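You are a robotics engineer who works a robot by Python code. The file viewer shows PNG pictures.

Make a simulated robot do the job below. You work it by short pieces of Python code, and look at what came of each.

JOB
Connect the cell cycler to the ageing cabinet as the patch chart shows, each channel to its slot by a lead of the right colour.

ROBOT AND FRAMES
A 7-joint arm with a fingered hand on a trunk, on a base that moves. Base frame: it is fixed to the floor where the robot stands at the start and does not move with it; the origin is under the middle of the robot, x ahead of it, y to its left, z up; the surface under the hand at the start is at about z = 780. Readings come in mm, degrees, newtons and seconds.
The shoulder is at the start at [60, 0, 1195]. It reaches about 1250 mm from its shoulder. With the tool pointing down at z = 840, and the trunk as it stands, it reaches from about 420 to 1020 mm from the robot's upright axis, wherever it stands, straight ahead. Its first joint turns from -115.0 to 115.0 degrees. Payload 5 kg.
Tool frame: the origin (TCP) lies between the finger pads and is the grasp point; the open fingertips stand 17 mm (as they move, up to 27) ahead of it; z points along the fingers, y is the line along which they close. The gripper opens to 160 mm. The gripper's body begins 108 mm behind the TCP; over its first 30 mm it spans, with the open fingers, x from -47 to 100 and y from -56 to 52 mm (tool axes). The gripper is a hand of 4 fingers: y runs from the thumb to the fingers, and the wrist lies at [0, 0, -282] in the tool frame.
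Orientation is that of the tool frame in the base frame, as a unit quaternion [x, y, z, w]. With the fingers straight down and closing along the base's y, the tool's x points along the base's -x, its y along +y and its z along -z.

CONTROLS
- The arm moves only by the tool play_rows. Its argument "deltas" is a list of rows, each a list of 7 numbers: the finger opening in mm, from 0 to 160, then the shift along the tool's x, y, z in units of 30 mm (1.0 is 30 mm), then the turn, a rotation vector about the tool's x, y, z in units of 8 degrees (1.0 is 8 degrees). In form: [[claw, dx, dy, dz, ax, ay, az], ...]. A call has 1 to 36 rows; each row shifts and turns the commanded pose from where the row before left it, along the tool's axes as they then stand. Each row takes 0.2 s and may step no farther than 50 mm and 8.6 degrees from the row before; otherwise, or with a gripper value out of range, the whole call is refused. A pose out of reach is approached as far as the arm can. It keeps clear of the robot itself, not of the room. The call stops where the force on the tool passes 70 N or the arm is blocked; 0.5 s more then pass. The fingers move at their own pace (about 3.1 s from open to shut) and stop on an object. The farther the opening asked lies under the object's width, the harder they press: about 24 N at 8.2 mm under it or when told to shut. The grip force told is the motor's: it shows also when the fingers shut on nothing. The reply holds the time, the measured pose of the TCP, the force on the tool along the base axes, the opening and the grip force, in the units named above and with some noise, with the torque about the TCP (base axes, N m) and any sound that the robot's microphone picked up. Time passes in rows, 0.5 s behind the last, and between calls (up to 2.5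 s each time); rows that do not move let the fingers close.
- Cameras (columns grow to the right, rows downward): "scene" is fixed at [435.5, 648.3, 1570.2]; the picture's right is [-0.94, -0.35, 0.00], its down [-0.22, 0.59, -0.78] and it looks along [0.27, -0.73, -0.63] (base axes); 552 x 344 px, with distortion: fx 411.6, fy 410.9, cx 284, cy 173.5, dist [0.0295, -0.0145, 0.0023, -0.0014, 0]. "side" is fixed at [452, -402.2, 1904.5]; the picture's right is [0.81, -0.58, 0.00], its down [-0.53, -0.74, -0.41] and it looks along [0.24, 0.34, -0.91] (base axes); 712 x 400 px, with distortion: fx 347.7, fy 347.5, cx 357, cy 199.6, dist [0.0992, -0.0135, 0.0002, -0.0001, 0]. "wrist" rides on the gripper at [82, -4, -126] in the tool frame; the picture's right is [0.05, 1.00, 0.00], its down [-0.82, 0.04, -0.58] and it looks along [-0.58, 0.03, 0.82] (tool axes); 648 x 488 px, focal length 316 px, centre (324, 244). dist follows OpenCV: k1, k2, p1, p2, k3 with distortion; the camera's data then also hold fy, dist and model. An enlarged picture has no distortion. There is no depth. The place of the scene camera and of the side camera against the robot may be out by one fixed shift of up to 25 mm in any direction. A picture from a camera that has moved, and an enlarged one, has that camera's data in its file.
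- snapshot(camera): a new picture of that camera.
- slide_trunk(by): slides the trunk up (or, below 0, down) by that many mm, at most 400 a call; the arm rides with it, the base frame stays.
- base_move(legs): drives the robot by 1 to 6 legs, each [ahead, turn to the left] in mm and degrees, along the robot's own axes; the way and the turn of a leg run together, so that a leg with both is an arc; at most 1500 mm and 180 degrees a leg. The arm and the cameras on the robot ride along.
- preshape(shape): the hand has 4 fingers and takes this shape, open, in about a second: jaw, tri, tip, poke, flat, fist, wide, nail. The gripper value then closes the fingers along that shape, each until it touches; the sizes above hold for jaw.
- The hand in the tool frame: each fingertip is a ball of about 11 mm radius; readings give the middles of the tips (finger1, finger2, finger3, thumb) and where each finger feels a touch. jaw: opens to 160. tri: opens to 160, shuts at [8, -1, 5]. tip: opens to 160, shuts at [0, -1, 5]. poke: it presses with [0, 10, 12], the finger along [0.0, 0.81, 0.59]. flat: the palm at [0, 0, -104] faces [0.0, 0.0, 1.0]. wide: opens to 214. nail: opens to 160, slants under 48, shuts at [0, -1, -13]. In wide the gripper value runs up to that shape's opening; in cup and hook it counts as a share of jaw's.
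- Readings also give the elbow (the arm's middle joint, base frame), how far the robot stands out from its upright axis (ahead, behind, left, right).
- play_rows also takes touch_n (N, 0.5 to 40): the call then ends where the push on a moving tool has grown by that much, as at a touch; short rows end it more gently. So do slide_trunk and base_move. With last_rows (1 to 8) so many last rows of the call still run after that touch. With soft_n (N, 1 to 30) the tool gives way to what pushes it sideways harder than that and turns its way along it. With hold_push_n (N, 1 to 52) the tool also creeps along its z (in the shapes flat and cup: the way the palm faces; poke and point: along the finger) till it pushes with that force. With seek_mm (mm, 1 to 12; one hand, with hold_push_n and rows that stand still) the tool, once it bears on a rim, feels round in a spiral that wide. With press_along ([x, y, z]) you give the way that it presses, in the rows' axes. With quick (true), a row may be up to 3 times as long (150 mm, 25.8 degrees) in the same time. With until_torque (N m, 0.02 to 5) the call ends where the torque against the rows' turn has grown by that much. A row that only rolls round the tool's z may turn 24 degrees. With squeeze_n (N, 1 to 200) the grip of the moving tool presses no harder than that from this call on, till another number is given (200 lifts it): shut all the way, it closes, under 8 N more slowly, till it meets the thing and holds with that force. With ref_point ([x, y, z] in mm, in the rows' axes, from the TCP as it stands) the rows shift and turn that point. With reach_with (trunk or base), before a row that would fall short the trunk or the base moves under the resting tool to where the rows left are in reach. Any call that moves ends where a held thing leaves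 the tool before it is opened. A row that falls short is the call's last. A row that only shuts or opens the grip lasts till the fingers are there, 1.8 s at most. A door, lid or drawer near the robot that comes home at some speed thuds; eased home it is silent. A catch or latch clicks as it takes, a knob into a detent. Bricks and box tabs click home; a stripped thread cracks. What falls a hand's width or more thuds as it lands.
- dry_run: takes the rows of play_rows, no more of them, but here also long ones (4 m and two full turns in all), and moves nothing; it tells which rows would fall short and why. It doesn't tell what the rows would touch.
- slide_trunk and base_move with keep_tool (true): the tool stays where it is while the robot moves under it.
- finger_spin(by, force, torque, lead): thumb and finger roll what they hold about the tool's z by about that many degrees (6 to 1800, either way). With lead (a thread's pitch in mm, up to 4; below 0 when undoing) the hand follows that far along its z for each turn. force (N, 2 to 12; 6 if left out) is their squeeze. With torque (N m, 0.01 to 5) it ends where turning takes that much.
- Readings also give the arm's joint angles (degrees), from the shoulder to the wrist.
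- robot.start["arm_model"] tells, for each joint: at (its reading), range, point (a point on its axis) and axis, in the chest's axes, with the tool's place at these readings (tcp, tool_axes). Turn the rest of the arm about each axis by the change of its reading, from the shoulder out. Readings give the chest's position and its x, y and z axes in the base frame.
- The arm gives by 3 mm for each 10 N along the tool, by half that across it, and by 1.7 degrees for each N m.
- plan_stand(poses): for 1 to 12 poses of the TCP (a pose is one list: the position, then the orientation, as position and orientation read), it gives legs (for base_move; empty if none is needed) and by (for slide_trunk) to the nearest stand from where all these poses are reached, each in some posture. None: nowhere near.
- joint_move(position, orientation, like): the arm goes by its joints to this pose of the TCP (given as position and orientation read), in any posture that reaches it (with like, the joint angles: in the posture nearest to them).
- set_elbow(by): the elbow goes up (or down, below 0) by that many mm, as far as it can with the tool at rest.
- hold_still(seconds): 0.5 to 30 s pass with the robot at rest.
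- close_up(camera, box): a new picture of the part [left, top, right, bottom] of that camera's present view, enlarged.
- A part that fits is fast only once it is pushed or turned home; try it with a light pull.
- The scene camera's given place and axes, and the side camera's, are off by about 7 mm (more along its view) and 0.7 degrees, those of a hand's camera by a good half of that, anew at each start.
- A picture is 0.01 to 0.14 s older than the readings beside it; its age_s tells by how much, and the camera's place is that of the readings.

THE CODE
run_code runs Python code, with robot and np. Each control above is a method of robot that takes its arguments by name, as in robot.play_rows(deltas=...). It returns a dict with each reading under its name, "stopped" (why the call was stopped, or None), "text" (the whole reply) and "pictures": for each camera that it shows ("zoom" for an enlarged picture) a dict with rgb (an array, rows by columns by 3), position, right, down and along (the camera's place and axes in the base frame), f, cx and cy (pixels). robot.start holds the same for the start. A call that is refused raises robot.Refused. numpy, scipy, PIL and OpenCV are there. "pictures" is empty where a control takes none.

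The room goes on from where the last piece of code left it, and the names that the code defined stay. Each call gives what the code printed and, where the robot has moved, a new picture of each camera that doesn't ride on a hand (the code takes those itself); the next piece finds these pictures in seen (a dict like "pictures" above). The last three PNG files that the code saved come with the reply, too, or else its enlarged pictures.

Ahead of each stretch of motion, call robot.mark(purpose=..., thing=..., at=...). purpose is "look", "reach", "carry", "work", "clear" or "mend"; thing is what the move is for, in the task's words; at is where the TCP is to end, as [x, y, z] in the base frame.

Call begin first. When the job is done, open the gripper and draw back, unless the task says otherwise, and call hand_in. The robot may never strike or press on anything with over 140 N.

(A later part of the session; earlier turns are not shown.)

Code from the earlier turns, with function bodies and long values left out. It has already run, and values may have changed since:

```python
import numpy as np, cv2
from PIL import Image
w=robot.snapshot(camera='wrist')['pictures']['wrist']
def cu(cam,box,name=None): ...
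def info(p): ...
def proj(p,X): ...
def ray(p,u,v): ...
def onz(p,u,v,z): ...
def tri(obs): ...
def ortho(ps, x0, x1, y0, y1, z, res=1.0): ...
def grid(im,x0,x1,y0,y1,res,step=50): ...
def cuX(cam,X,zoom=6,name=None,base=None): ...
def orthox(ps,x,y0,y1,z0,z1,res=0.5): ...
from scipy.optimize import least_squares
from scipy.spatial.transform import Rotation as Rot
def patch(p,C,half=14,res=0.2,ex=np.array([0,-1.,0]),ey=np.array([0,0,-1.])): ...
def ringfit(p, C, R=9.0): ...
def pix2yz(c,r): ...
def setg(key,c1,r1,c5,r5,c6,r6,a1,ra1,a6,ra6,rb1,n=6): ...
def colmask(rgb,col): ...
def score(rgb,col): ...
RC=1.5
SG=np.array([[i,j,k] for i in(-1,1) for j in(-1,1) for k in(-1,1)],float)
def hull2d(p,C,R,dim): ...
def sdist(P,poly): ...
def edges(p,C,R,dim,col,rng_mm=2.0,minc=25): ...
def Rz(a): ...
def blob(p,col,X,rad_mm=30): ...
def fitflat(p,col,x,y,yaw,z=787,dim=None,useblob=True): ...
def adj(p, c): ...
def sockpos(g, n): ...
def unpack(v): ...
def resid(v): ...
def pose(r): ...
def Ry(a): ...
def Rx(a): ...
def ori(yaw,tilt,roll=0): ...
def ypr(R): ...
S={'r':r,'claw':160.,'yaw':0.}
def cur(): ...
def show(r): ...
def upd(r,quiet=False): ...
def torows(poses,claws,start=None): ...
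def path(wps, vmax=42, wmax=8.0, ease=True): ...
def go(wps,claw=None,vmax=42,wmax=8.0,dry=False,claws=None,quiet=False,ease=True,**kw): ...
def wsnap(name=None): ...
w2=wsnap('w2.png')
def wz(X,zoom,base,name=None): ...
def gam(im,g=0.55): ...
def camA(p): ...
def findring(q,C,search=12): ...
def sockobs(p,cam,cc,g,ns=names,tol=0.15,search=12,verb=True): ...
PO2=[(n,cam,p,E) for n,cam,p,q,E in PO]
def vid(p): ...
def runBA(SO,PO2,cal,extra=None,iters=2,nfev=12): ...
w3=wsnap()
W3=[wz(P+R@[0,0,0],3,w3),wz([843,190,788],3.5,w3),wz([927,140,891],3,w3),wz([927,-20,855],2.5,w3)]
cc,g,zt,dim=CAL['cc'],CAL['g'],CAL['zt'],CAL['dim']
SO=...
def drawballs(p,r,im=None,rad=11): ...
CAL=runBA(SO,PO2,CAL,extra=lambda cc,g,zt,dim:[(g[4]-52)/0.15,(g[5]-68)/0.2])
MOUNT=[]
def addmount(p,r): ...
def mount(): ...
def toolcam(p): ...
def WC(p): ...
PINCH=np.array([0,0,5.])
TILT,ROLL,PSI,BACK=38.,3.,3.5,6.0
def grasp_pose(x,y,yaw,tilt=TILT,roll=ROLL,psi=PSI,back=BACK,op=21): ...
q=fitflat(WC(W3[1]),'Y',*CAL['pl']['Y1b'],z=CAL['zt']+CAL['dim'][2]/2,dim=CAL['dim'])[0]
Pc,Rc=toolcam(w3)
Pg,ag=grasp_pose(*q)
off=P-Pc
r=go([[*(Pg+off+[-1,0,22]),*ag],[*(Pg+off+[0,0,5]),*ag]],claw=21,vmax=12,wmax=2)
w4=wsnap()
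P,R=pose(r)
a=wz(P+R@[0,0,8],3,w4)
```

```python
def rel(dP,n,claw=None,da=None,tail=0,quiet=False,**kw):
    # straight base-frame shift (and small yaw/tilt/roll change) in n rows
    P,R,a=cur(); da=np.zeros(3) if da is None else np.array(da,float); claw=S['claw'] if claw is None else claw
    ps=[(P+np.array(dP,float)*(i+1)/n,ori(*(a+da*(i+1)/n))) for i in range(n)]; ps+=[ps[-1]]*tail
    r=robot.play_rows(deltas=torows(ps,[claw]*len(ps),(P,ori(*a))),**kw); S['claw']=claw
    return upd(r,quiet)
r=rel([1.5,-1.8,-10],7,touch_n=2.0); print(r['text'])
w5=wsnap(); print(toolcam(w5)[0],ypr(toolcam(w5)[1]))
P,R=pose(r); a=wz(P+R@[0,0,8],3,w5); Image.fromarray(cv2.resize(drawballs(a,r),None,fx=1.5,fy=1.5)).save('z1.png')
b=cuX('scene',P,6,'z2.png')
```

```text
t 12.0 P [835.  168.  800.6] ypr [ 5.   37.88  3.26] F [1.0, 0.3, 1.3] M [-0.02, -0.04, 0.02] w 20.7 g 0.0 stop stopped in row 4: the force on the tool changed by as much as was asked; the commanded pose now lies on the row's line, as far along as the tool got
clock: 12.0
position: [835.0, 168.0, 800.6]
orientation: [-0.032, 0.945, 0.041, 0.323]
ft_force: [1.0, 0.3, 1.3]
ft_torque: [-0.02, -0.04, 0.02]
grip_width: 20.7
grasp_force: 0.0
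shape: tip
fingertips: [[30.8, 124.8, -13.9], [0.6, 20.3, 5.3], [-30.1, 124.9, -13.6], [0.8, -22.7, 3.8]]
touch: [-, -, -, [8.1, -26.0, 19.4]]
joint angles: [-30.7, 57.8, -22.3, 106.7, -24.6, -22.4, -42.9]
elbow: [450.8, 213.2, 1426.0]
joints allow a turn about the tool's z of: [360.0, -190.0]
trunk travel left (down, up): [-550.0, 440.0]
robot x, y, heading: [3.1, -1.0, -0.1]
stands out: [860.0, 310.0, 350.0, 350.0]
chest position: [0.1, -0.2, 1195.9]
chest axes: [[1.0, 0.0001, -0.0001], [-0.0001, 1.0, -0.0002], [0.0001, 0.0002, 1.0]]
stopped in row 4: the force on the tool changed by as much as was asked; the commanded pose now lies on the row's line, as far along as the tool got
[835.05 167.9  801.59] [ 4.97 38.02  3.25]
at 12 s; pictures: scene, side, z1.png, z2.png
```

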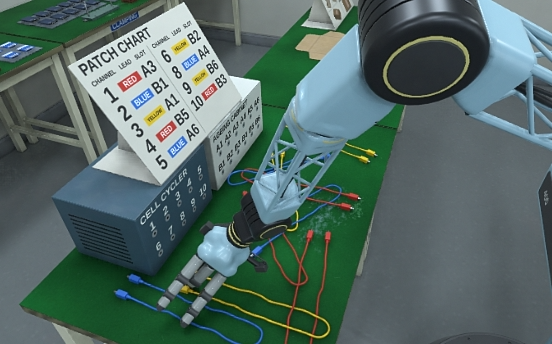

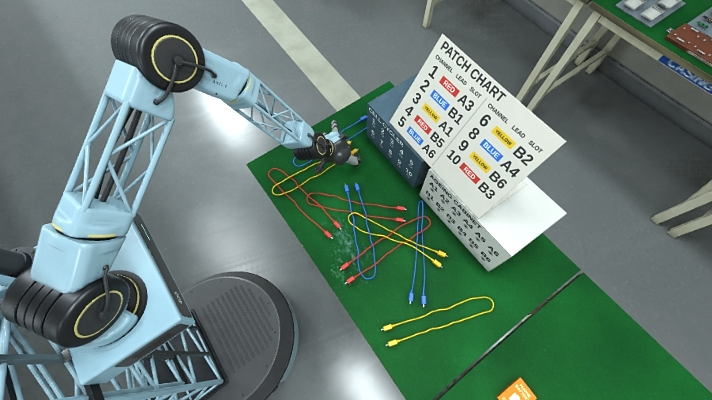

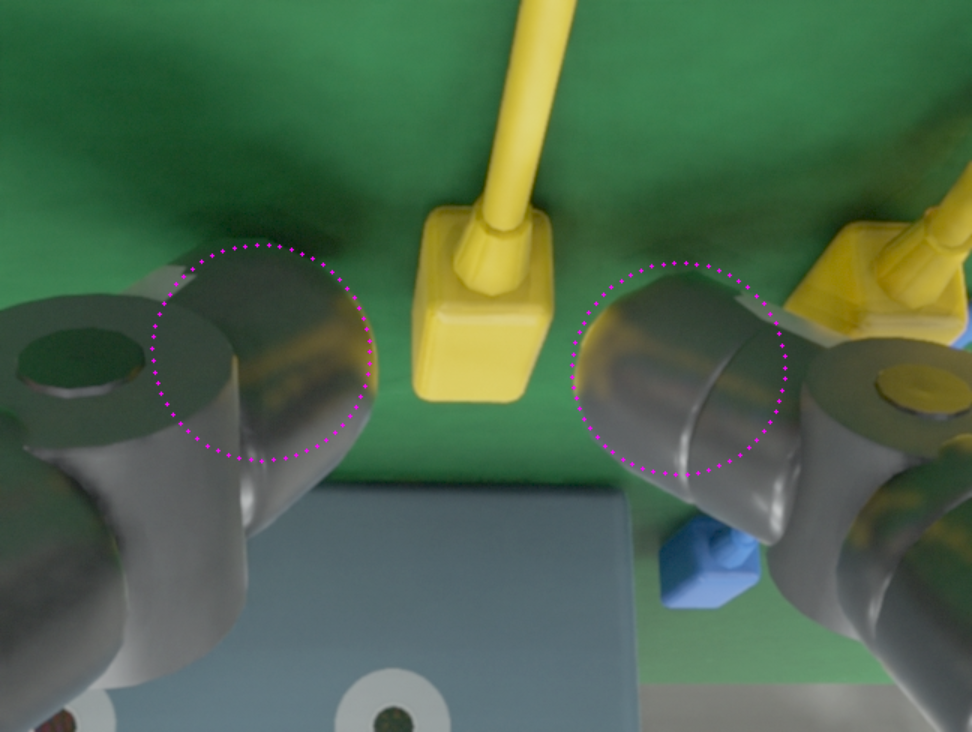

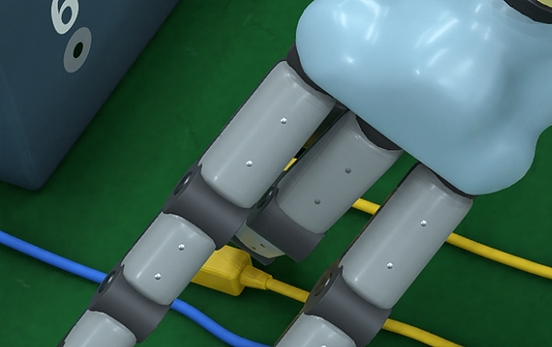

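```python
def drawplug(im,q,C,R,dim,col=(255,0,0),s=1):
    X=C+(SG*dim/2)@R.T; uv=proj(q,X)*s+(s-1)/2
    for i in range(8):
        for j in range(i):
            if np.abs(SG[i]-SG[j]).sum()==2: cv2.line(im,tuple(np.round(uv[i]).astype(int).tolist()),tuple(np.round(uv[j]).astype(int).tolist()),col,1,cv2.LINE_AA)
    t=proj(q,C+R[:,0]*(dim[0]/2+9))*s+(s-1)/2; cv2.circle(im,tuple(np.round(t).astype(int).tolist()),3,(0,255,255),-1)
    return im
def dot(im,q,X,col=(255,255,255),s=1,r=3):
    t=proj(q,X)*s+(s-1)/2; cv2.circle(im,tuple(np.round(t).astype(int).tolist()),r,col,-1)
zt,dim=CAL['zt'],CAL['dim']
im=cv2.resize(drawballs(a,r),None,fx=2,fy=2); qa=WC(a)
drawplug(im,qa,np.array([q[0],q[1],zt+dim[2]/2]),Rz(q[2]),dim,s=2)
Pc,Rc=toolcam(w5)
for t in (r['fingertips'][1],r['fingertips'][3]):
    X=Pc+Rc@np.array(t); print(X,X[2]-zt); dot(im,qa,X,s=2); dot(im,qa,[X[0],X[1],zt],(0,255,255),s=2)
X=Pc+Rc@np.array(r['touch'][3]); print('touch',X); dot(im,qa,X,(255,0,0),s=2)
Image.fromarray(im).save('z1.png')
b=cuX('side',P+[15,0,5],6,'z2.png')
```

```text
[836.06 188.59 798.2 ] 17.06526174554881
[838.7  145.66 796.82] 15.685446862739354
touch [842.75 143.66 779.88]
at 12 s; pictures: z1.png, z2.png
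```

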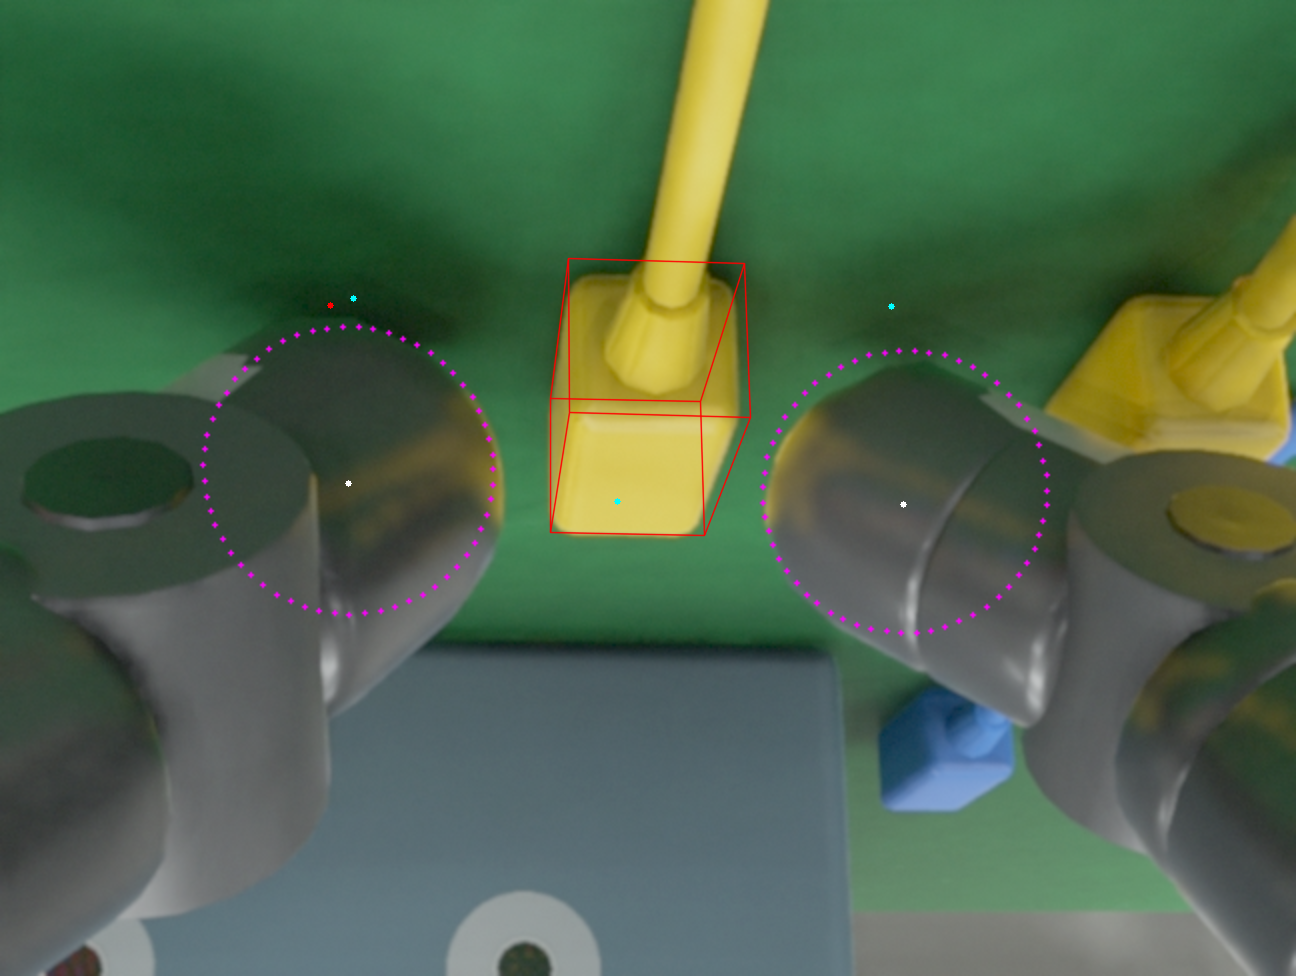

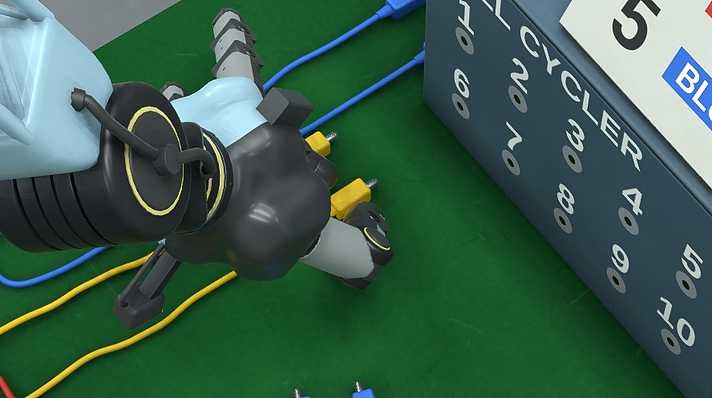

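```python
r=rel([-0.3,0.2,-1.8],2,da=[0,0,-1.5]); print(r.get('touch'))
r=upd(robot.play_rows(deltas=[[0,0,0,0,0,0,0]]*2)); S['claw']=0; print(r['text'])
w6=wsnap(); print(toolcam(w6)[0],ypr(toolcam(w6)[1]))
P,R=pose(r); a=wz(P+R@[0,0,8],3,w6); Image.fromarray(cv2.resize(gam(a['rgb'],0.7),None,fx=1.5,fy=1.5)).save('z1.png')
```

```text
t 12.7 P [833.5 168.5 800.4] ypr [ 5.1  38.29  1.75] F [0.7, -0.1, 2.1] M [-0.05, -0.02, 0.01] w 21.5 g 0.1 stop None
[None, None, None, [7.3, -26.8, 19.1]]
t 14.4 P [833.4 170.7 800.8] ypr [ 5.18 38.1   2.34] F [0.0, 1.1, 3.1] M [0.19, 0.07, -0.04] w 6.8 g 24.1 stop None
clock: 14.4
position: [833.4, 170.7, 800.8]
orientation: [-0.036, 0.944, 0.034, 0.325]
ft_force: [0.0, 1.1, 3.1]
mean force: [0.09, -0.49, 2.95]
ft_torque: [0.19, 0.07, -0.04]
grip_width: 6.8
grasp_force: 24.1
shape: tip
fingertips: [[30.4, 112.3, -4.5], [0.1, 11.2, 5.2], [-29.5, 105.6, -0.2], [-0.4, -16.7, 4.0]]
touch: [-, [1.8, 4.9, 7.5], -, [2.6, -7.9, 6.7]]
joint angles: [-32.3, 58.3, -23.5, 106.9, -23.3, -22.5, -43.5]
elbow: [448.4, 221.2, 1423.4]
joints allow a turn about the tool's z of: [360.0, -190.0]
trunk travel left (down, up): [-550.0, 440.0]
robot x, y, heading: [3.1, -1.0, -0.1]
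stands out: [865.0, 310.0, 350.0, 350.0]
chest position: [-0.0, -0.3, 1195.9]
chest axes: [[1.0, 0.0003, 0.0], [-0.0003, 1.0, -0.0002], [0.0, 0.0002, 1.0]]
[833.26 170.06 799.04] [ 5.14 38.25  2.37]
at 15 s; pictures: scene, side, z1.png
```

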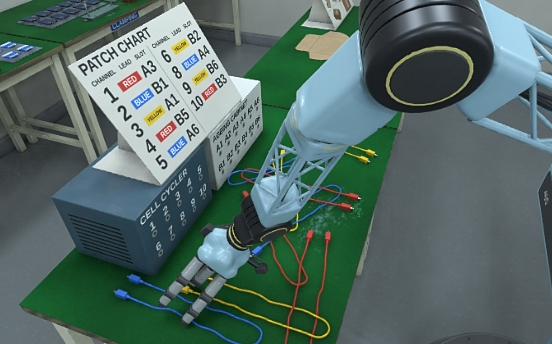

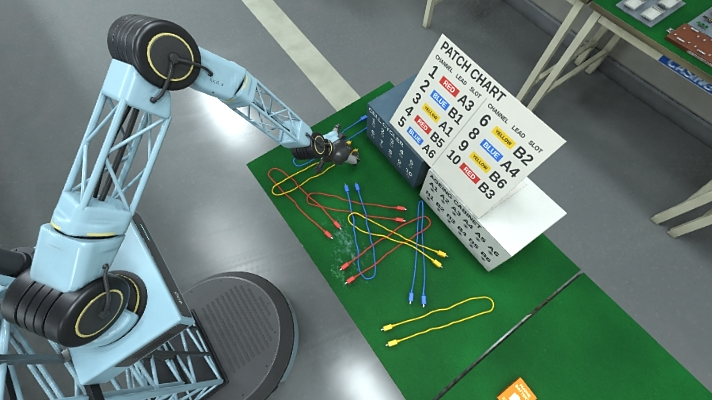

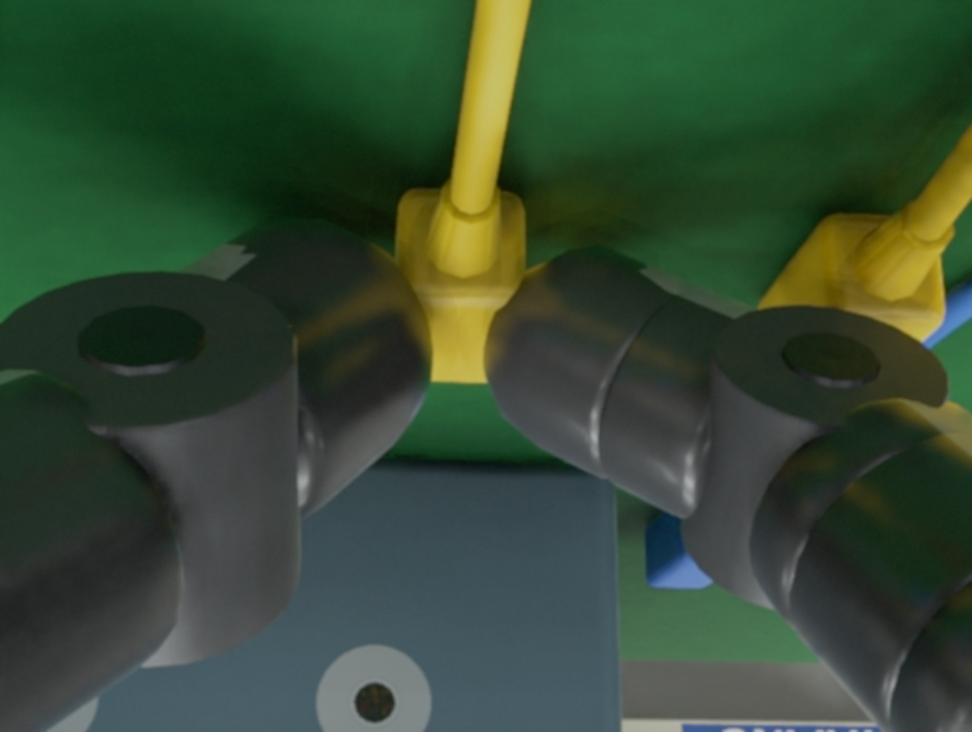

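```python
robot.mark(purpose='carry',thing='yellow lead, plug for channel 6',at=[880,165,835])
r=rel([4,-0.5,16],4,tail=1); print(r['text'])
w7=wsnap(); print(toolcam(w7)[0],ypr(toolcam(w7)[1]))
P,R=pose(r); a=wz(P+R@[0,0,8],3,w7); Image.fromarray(cv2.resize(gam(a['rgb'],0.7),None,fx=1.5,fy=1.5)).save('z1.png')
b=cuX('side',P+[15,0,5],6,'z2.png'); c=cuX('scene',P+[0,50,0],4,'z3.png')
```

```text
t 15.8 P [837.7 167.2 814.9] ypr [ 4.92 38.19  1.94] F [1.3, 0.0, -0.3] M [-0.01, 0.04, 0.0] w 7.6 g 10.6 stop None
clock: 15.8
position: [837.7, 167.2, 814.9]
orientation: [-0.035, 0.944, 0.03, 0.326]
ft_force: [1.3, 0.0, -0.3]
ft_torque: [-0.01, 0.04, 0.0]
grip_width: 7.6
grasp_force: 10.6
shape: tip
fingertips: [[29.4, 95.1, 3.6], [0.1, 11.2, 5.2], [-29.7, 94.2, 4.6], [-0.7, -17.4, 4.0]]
touch: [-, [2.2, 5.4, 8.2], -, [1.7, -8.1, 8.1]]
joint angles: [-31.8, 56.7, -23.3, 106.9, -24.4, -21.0, -43.4]
elbow: [439.7, 216.8, 1437.4]
joints allow a turn about the tool's z of: [360.0, -200.0]
trunk travel left (down, up): [-550.0, 440.0]
robot x, y, heading: [3.1, -1.0, -0.1]
stands out: [874.0, 310.0, 350.0, 350.0]
chest position: [0.2, -0.2, 1195.9]
chest axes: [[1.0, -0.0001, -0.0002], [0.0001, 1.0, -0.0002], [0.0002, 0.0002, 1.0]]
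[837.89 167.46 814.26] [ 4.98 38.19  2.01]
at 16 s; pictures: scene, side, z1.png, z2.png, z3.png
```

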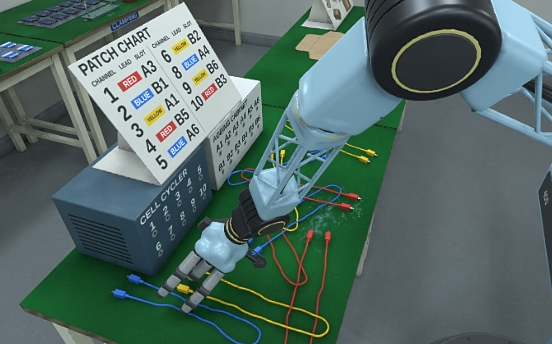

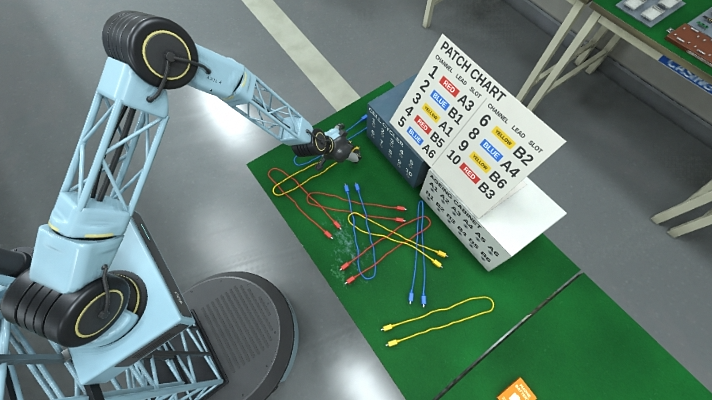

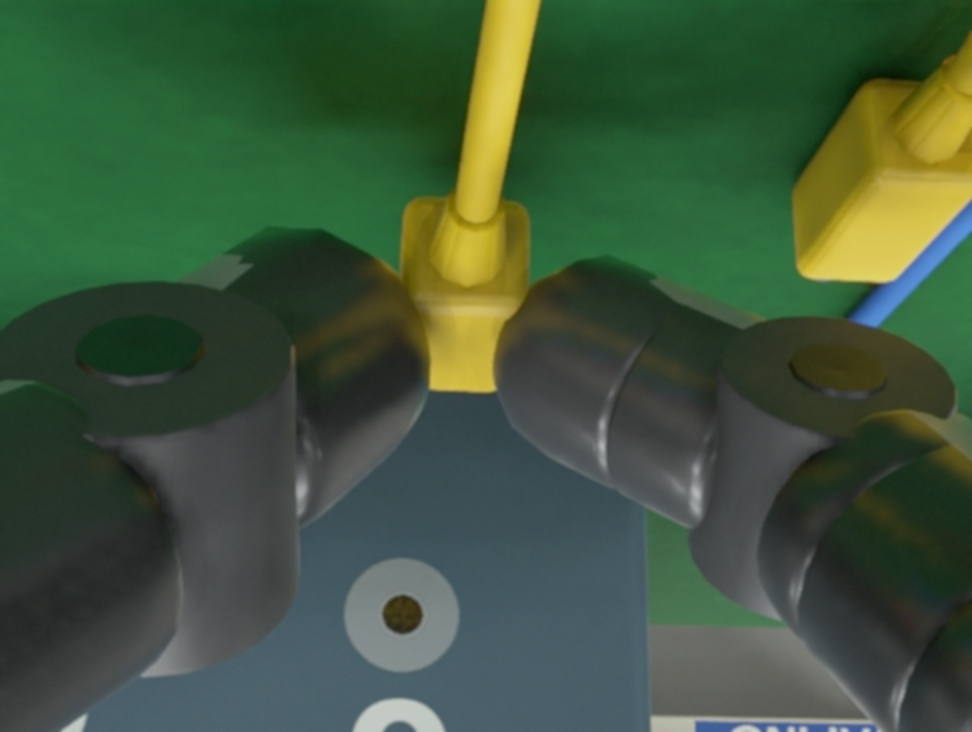

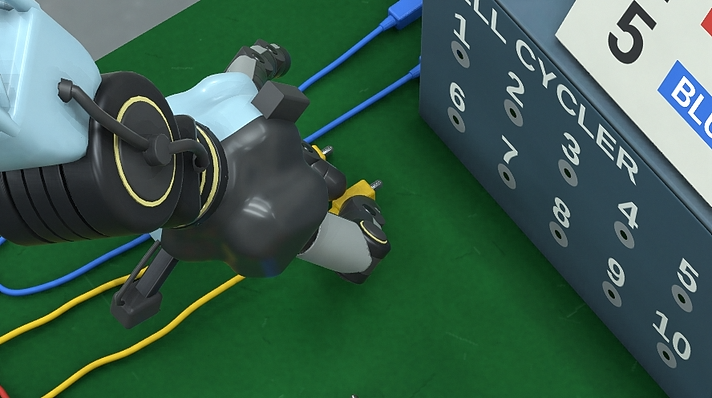

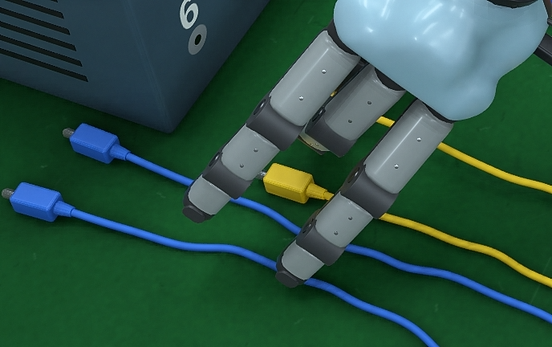

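```python
r=upd(robot.hold_still(seconds=1.0)); print(r['fingertips'],r.get('touch'))
w7=wsnap('w7.png'); P,R=pose(r); a=wz(P+R@[0,0,8],3,w7); Image.fromarray(cv2.resize(gam(a['rgb'],0.7),None,fx=1.5,fy=1.5)).save('z1.png')
```

```text
t 16.8 P [837.7 167.3 814.8] ypr [ 5.06 38.19  2.01] F [-0.3, -0.2, -1.5] M [-0.02, 0.01, 0.0] w 7.6 g 10.7 stop None
[[30.6, 93.5, 5.4], [0.1, 11.2, 5.2], [-29.7, 94.2, 4.6], [-0.7, -17.4, 4.0]] [None, [2.1, 5.3, 8.2], None, [1.4, -8.0, 8.4]]
at 17 s; pictures: scene, side, w7.png, z1.png
```

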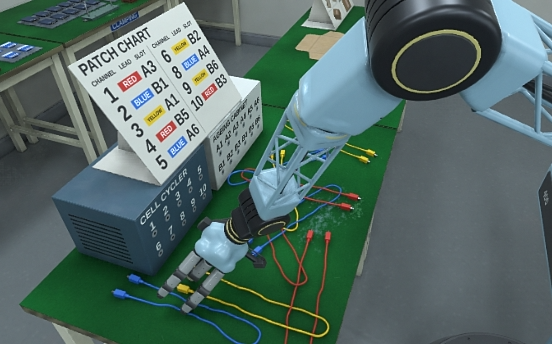

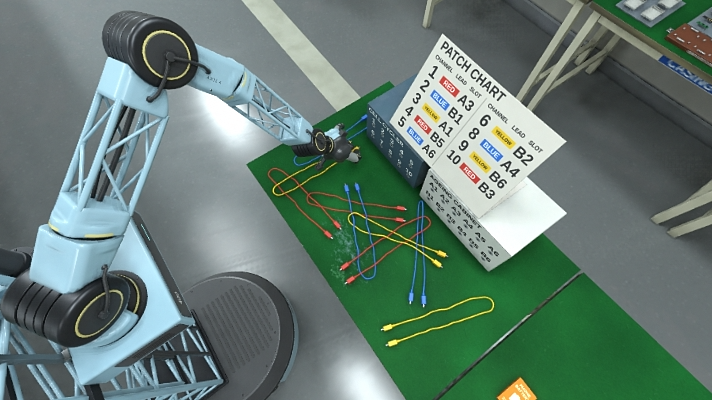

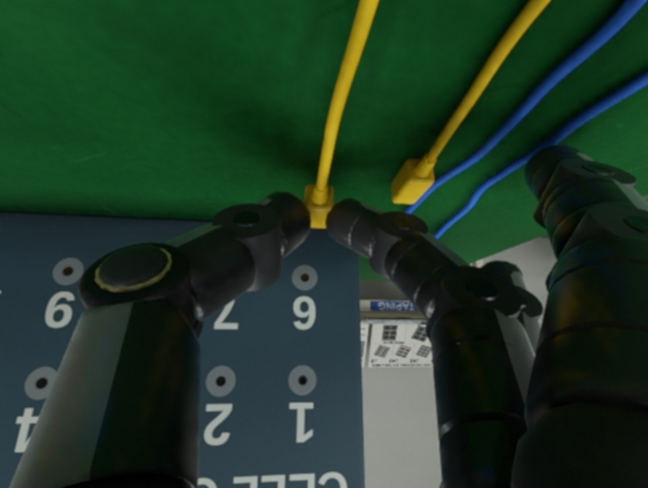

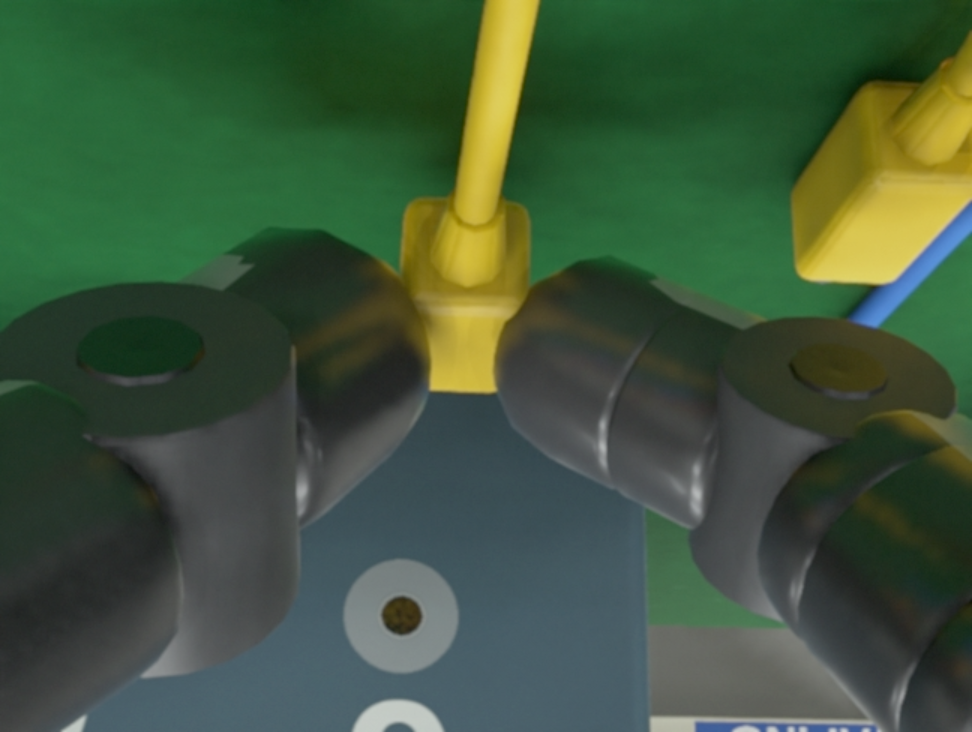

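```python
r=rel([6,-0.5,5],6,claw=3.5); print(r['fingertips'],r.get('touch'))
w7=wsnap(); P,R=pose(r); a=wz(P+R@[0,0,8],3,w7); Image.fromarray(cv2.resize(gam(a['rgb'],0.7),None,fx=1.5,fy=1.5)).save('z1.png')
```

```text
t 18.5 P [845.5 167.6 818.9] ypr [ 5.06 38.19  2.01] F [-0.1, -0.1, 0.2] M [0.01, -0.01, -0.01] w 7.8 g 5.0 stop None
[[30.6, 101.6, 1.4], [0.1, 11.2, 5.2], [-29.9, 101.5, 0.7], [-0.7, -17.4, 4.0]] [None, [2.3, 4.8, 9.4], None, [1.7, -8.9, 7.6]]
at 19 s; pictures: scene, side, z1.png
```

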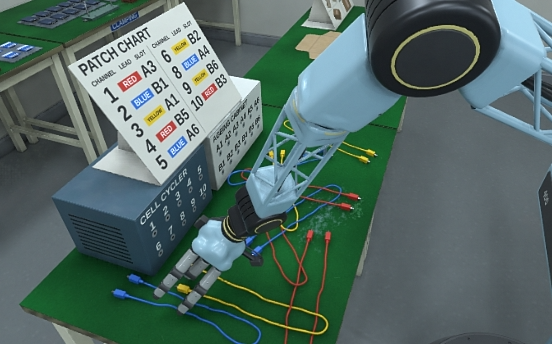

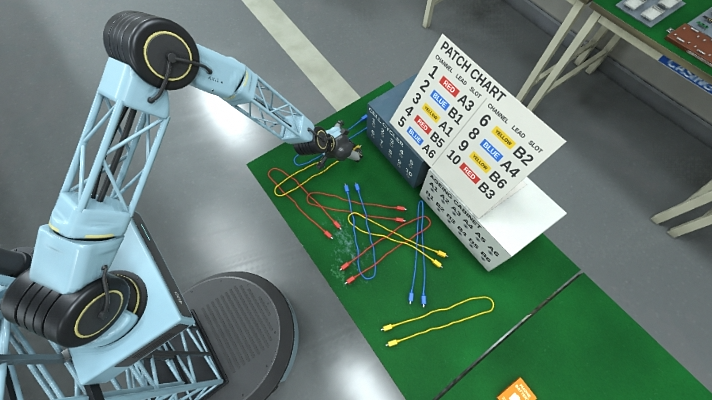

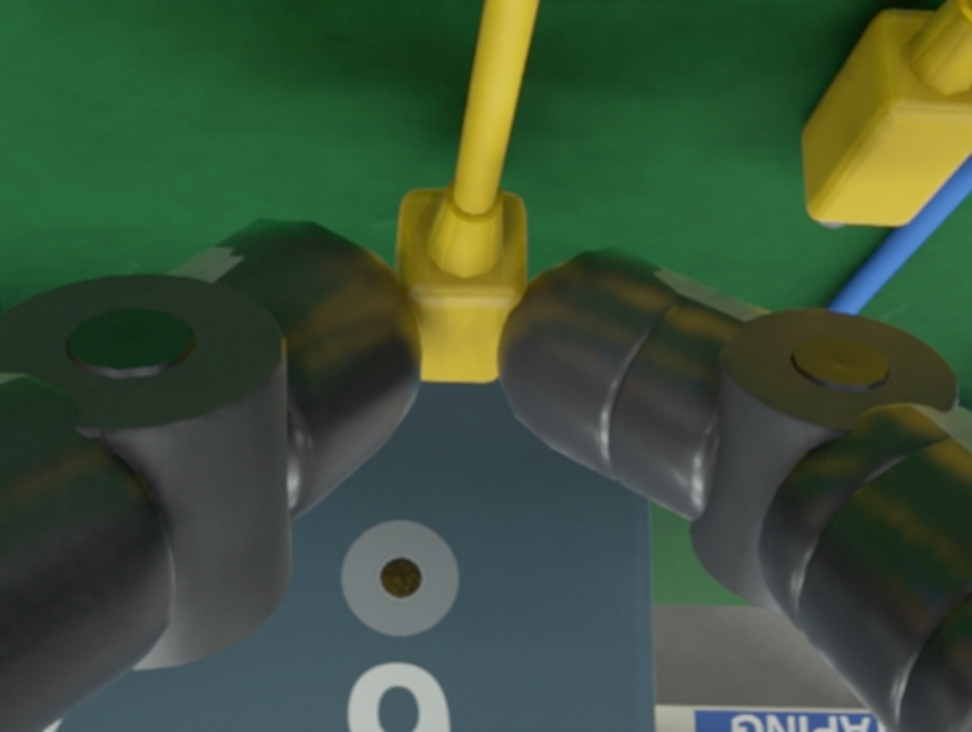

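```python
r=upd(robot.hold_still(seconds=1.0)); print(r['fingertips'],r.get('touch'))
w7=wsnap(); P,R=pose(r); a=wz(P+R@[0,0,8],4,w7); Image.fromarray(cv2.resize(gam(a['rgb'],0.7),None,fx=1.5,fy=1.5)).save('z1.png')
b=cuX('side',P+[15,0,5],6,'z2.png')
```

```text
t 19.6 P [845.5 167.6 818.9] ypr [ 5.06 38.19  2.01] F [0.4, 0.2, -0.8] M [-0.04, 0.01, 0.04] w 6.3 g 4.6 stop None
[[30.1, 98.9, 2.2], [0.1, 11.2, 5.2], [-29.6, 100.7, 2.5], [-0.7, -17.4, 4.0]] [None, [3.4, 4.2, 8.7], None, [1.9, -9.2, 7.6]]
at 20 s; pictures: scene, side, z1.png, z2.png
```

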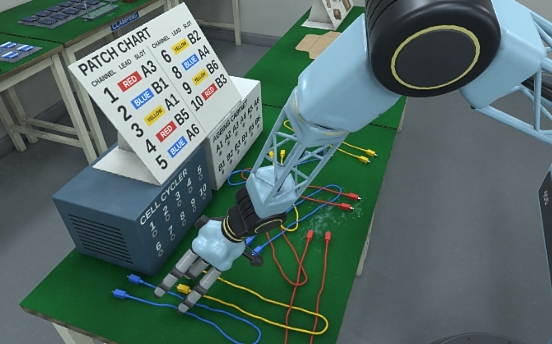

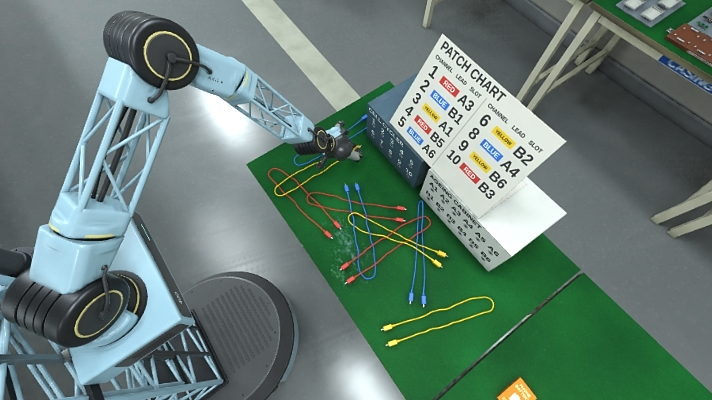

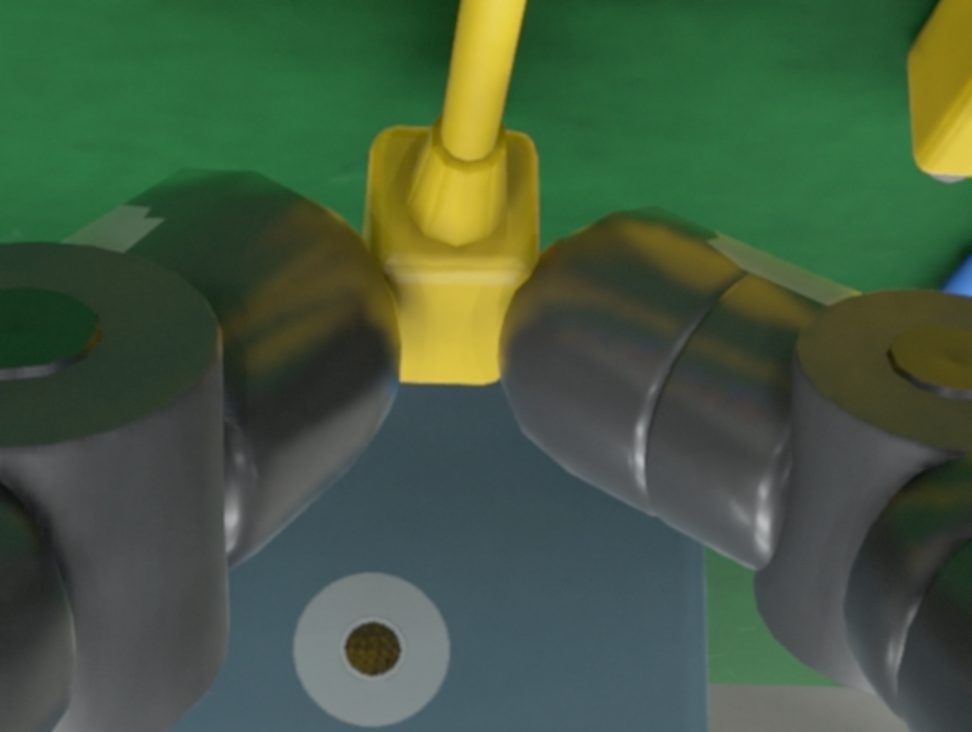

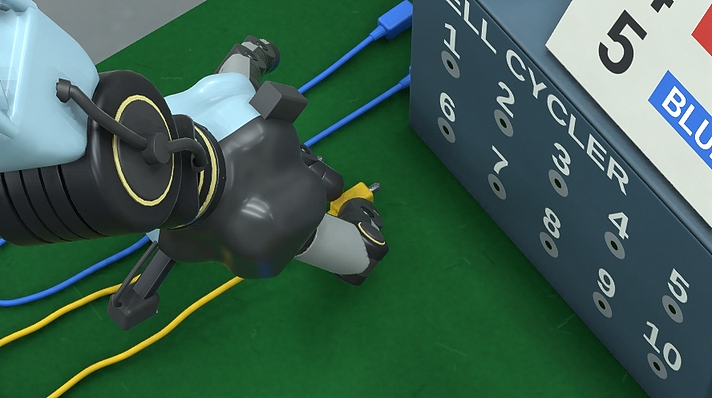

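```python
PINL=9.0
def E3(a): return Rot.from_euler('ZYX',a,degrees=True).as_matrix()   # yaw, pitch(nose down +), roll
def A3(R): return Rot.from_matrix(R).as_euler('ZYX',degrees=True)
def darkmask(p,col):
    s=score(p['rgb'],col); return s
def fit_hand(p,col,C0,R0_,tips,sig=(1.5,1.5,1.5,2,3,3),verb=True):
    q=WC(p); dim=CAL['dim']; v=np.zeros(6)
    def pr(v): return C0+R0_@v[:3], R0_@E3(v[3:])
    circ=[(proj(q,X),rad*q['f']/((X-q['position'])@q['along'])) for X,rad in tips]
    for rng in (3.0,2.0,1.2,1.0):
        C,R=pr(v); E=edges(q,C,R,dim,col,rng,minc=18)
        # drop points on the fingers' outlines
        keep=np.ones(len(E),bool)
        for c,rad in circ: keep&=np.linalg.norm(E-c,axis=1)>rad
        E=E[keep]
        def res(v):
            C,R=pr(v); poly,r=hull2d(q,C,R,dim); d=(sdist(E,poly)-r)/(r/RC)/0.3
            return np.concatenate([d/(1+d*d)**0.3,v/np.array(sig)])
        f=least_squares(res,v); v=f.x
    C,R=pr(v)
    if verb: print('fit',v,'n',len(E),'med',np.median(np.abs(f.fun[:-6]))*0.3)
    return C,R,E
def tips_world(wp,r):
    Pc,Rc=toolcam(wp); return [(Pc+Rc@np.array([0.1,12.0,5.2]),11.8),(Pc+Rc@np.array([-0.3,-17.4,4.]),13.5)]
def showfit(p,C,R,E,name,s=1.5):
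    im=cv2.resize(gam(p['rgb'],0.7),None,fx=s,fy=s); q=WC(p); drawplug(im,q,C,R,CAL['dim'],s=s)
    for e in E: cv2.circle(im,tuple(np.round(e*s+(s-1)/2).astype(int).tolist()),2,(255,255,255),-1)
    dot(im,q,C-R[:,0]*(CAL['dim'][0]/2+10),(0,0,255),s=s); dot(im,q,C-R[:,0]*(CAL['dim'][0]/2),(0,0,255),s=s)
    if name: Image.fromarray(im).save(name)
    return im
# prior: plug as it lay, in the camera-derived tool frame at the grasp
Pg_,Rg_=toolcam(w6); Cw=np.array([q[0],q[1],zt+dim[2]/2]); Rw=Rz(q[2])
HOLD=(Rg_.T@(Cw-Pg_),Rg_.T@Rw); print(HOLD[0])
Pc,Rc=toolcam(w7); C,Rp,E=fit_hand(a,'Y',Pc+Rc@HOLD[0],Rc@HOLD[1],tips_world(w7,r))
print(C,A3(Rp),Rc.T@(C-Pc)); showfit(a,C,Rp,E,'z1.png')
qs=adj(b,CAL['cc']['side']); im=cv2.resize(b['rgb'],None,fx=4,fy=4); drawplug(im,qs,C,Rp,dim,s=4)
for n in '1267': dot(im,qs,sockpos(CAL['g'],n),(255,0,0),s=4)
Image.fromarray(im[200:1000,1200:2200]).save('z2.png')
```

```text
[-0.77 -2.37 15.2 ]
fit [-0.32 -0.93 -2.53  1.07  0.13  0.31] n 17 med 0.05213637894623073
[853.73 165.48 804.07] [ 2.41  0.17 -0.07] [ 1.07 -3.38 16.92]
at 20 s; pictures: z1.png, z2.png
```

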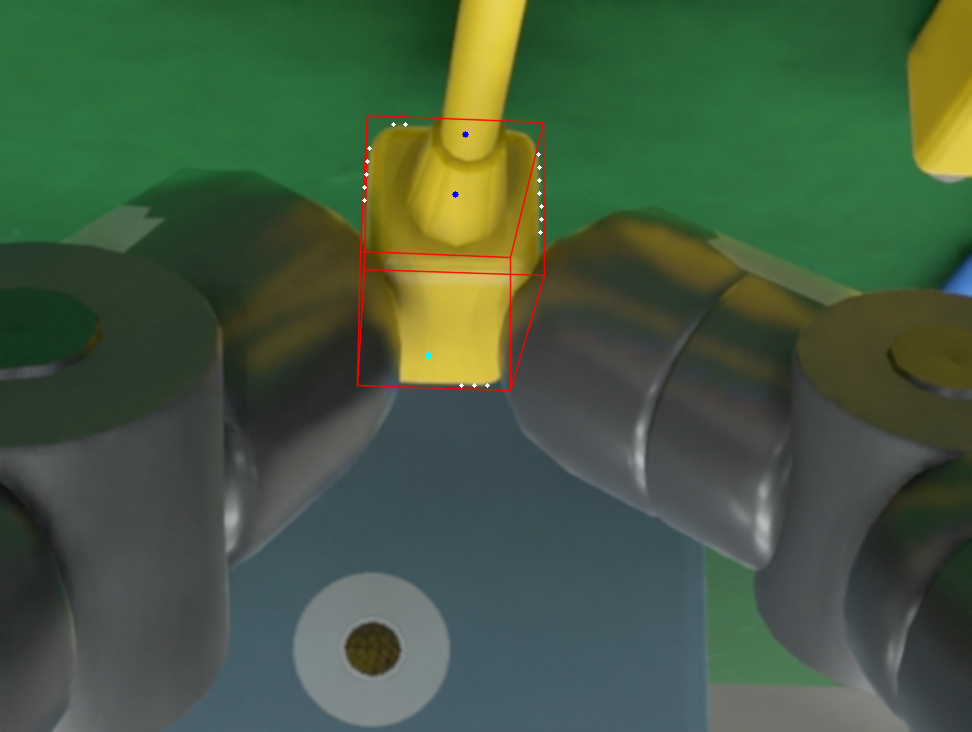

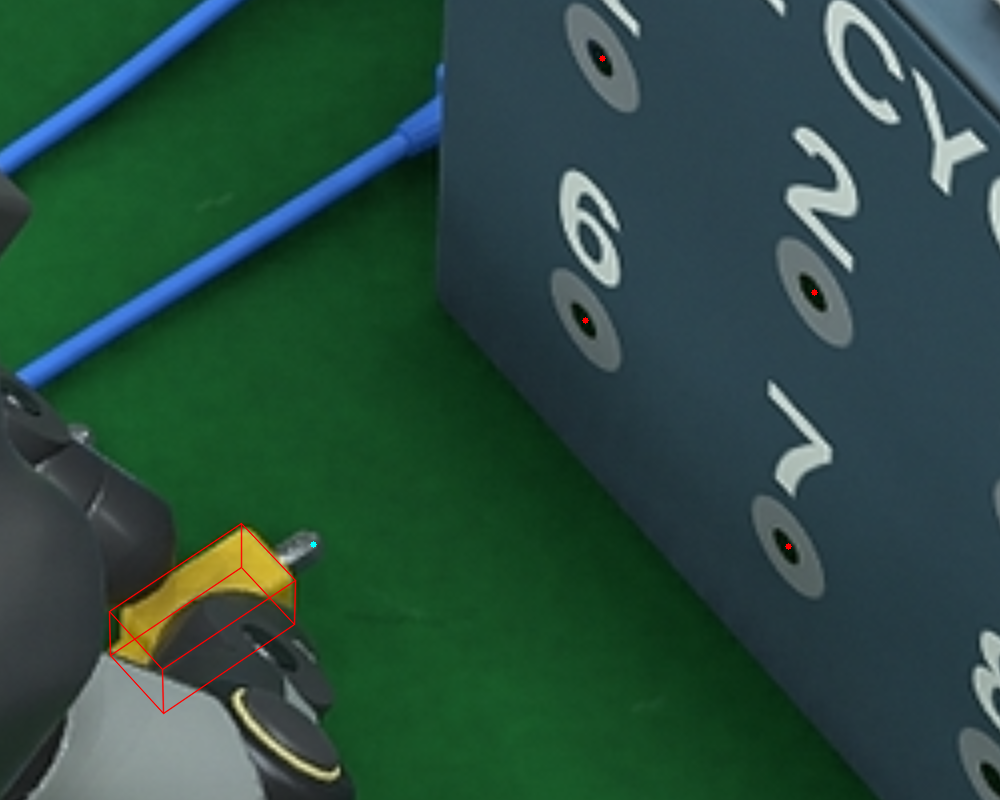

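```python
PINL=10.0
HOLD=(Rc.T@(C-Pc),Rc.T@Rp)
def sock_axis(n): return CAL['g'][8] if n[0] in 'AB' else CAL['g'][3]
def tool_for(n,gap,hold,dyaw=0,dpitch=0,roll=None,S0=None):
    # tool pose that puts the pin tip 'gap' before socket n
    S0=sockpos(CAL['g'],n) if S0 is None else S0
    ax=Rz(sock_axis(n))[:,0]
    Rp=E3([sock_axis(n)+dyaw,dpitch,0 if roll is None else roll]); R=Rp@hold[1].T
    tip=S0-gap*ax; Cc=tip-Rp[:,0]*(CAL['dim'][0]/2+PINL)
    return Cc-R@hold[0],R
Pt,Rt=tool_for('6',6,HOLD); print(Pt,ypr(Rt))
robot.mark(purpose='carry',thing='yellow lead, plug for channel 6',at=[float(x) for x in Pt])
off=pose(S['r'])[0]-Pc
r=go([[*(Pt+off+[-18,0,-1]),*ypr(Rt)],[*(Pt+off),*ypr(Rt)]],claw=0,vmax=14); print(r['fingertips'],r.get('touch'))
def look_hold(col,n,hold,names_=None,save=True):
    wp=wsnap(); r=S['r']; Pc,Rc=toolcam(wp)
    a=wz(Pc+Rc@[0,0,9],4,wp); wide=wz(Pc+Rc@[0,0,9]+[25,0,25],1.6,wp)
    C,Rp,E=fit_hand(a,col,Pc+Rc@hold[0],Rc@hold[1],tips_world(wp,r))
    so=sockobs(wide,'wrist',CAL['cc'],CAL['g'],search=5)
    tip=C+Rp[:,0]*(CAL['dim'][0]/2+PINL); S0=sockpos(CAL['g'],n)
    print('tool(cam)',Pc,ypr(Rc),'plug',C,A3(Rp),'in tool',Rc.T@(C-Pc),'tip-socket',tip-S0)
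    b=cuX('side',tip,6)
    if save:
        im1=showfit(a,C,Rp,E,None,s=1.2); dot(im1,WC(a),S0,(255,0,0),s=1.2)
        qs=adj(b,CAL['cc']['side']); im=cv2.resize(b['rgb'],None,fx=4,fy=4,interpolation=cv2.INTER_CUBIC); drawplug(im,qs,C,Rp,CAL['dim'],s=4); dot(im,qs,S0,(255,0,0),s=4)
        u,v_=(proj(qs,tip-[8,0,0])*4).astype(int); u=max(u,250); v_=max(v_,293); h=im1.shape[0]
        Image.fromarray(np.hstack([im1,im[v_-293:v_-293+h,u-250:u+250]])).save('z1.png')
    return dict(wp=wp,a=a,b=b,wide=wide,so=so,C=C,Rp=Rp,Pc=Pc,Rc=Rc,tip=tip,hold=(Rc.T@(C-Pc),Rc.T@Rp))
L=look_hold('Y','6',HOLD); addmount(L['wp'],r)
```

```text
[888.66 167.31 836.78] [ 2.93 38.36  2.05]
t 20.8 P [855.6 167.5 827.5] ypr [ 3.83 38.28  1.95] F [-0.2, 0.2, -0.6] M [-0.02, 0.01, -0.02] w 0.1 g 6.5 stop stopped in row 4: the held thing left the tool; the commanded pose is now the measured one
[[30.4, 122.4, -14.7], [0.0, 7.4, 7.1], [-30.2, 123.5, -14.1], [0.0, -12.9, 5.0]] None
fit [-0.21  1.61  0.   -0.55 -0.02 -0.13] n 1 med 0.06292580898623915
1 [ 0.    0.54 -0.95] 9.13 0.02 0.96
2 [ 0.    0.56 -0.9 ] 9.12 0.04 0.79
6 [ 0.    0.48 -0.89] 9.12 0.04 0.84
tool(cam) [855.93 167.68 827.35] [ 3.86 38.31  1.9 ] plug [865.51 167.03 813.3 ] [ 0.78  0.02 -0.28] in tool [ 1.21 -1.76 16.88] tip-socket [-38.95   2.21  -9.45]
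at 21 s; pictures: scene, side, z1.png
```

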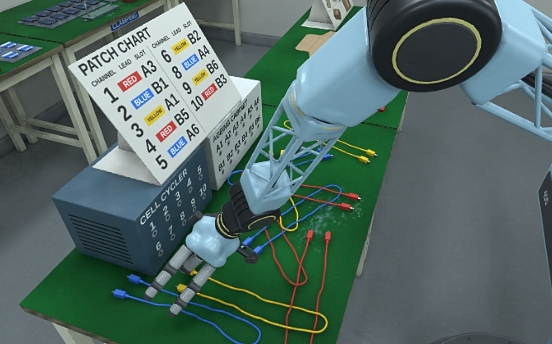

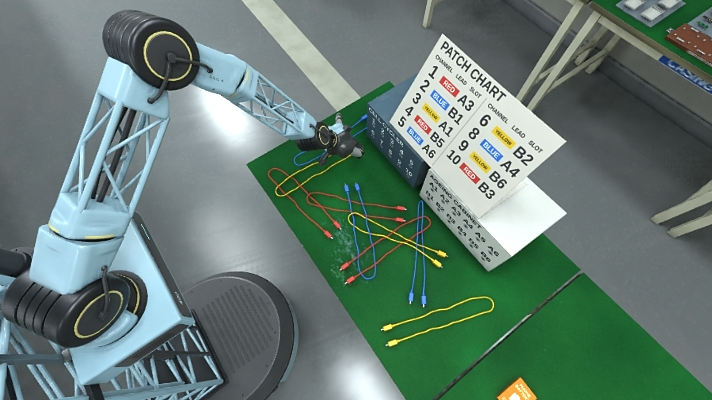

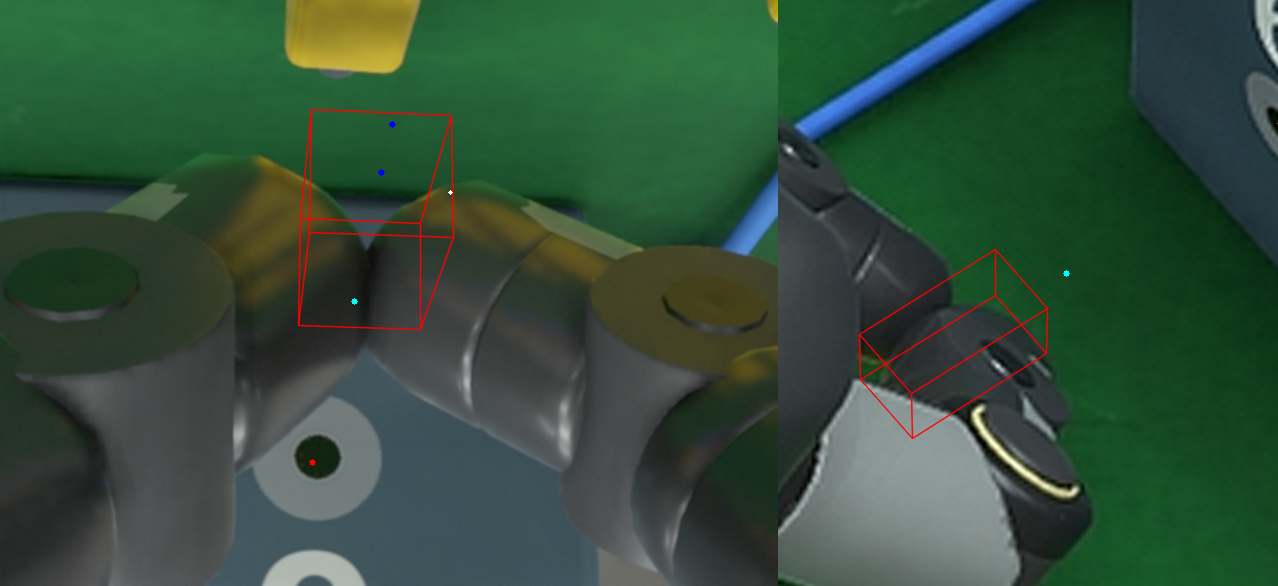

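```python
wp=wsnap('w8.png')
a=wz([848,166,790],3.5,wp)
res_=fitflat(WC(a),'Y',848,166,2,z=zt+dim[2]/2,dim=dim); print(res_[0],res_[2])
q=res_[0]; showfit(a,np.array([q[0],q[1],zt+dim[2]/2]),Rz(q[2]),res_[1],'z1.png')
```

```text
[856.69 164.64  -0.87] 0.08719613213137915
at 21 s; pictures: w8.png, z1.png
```

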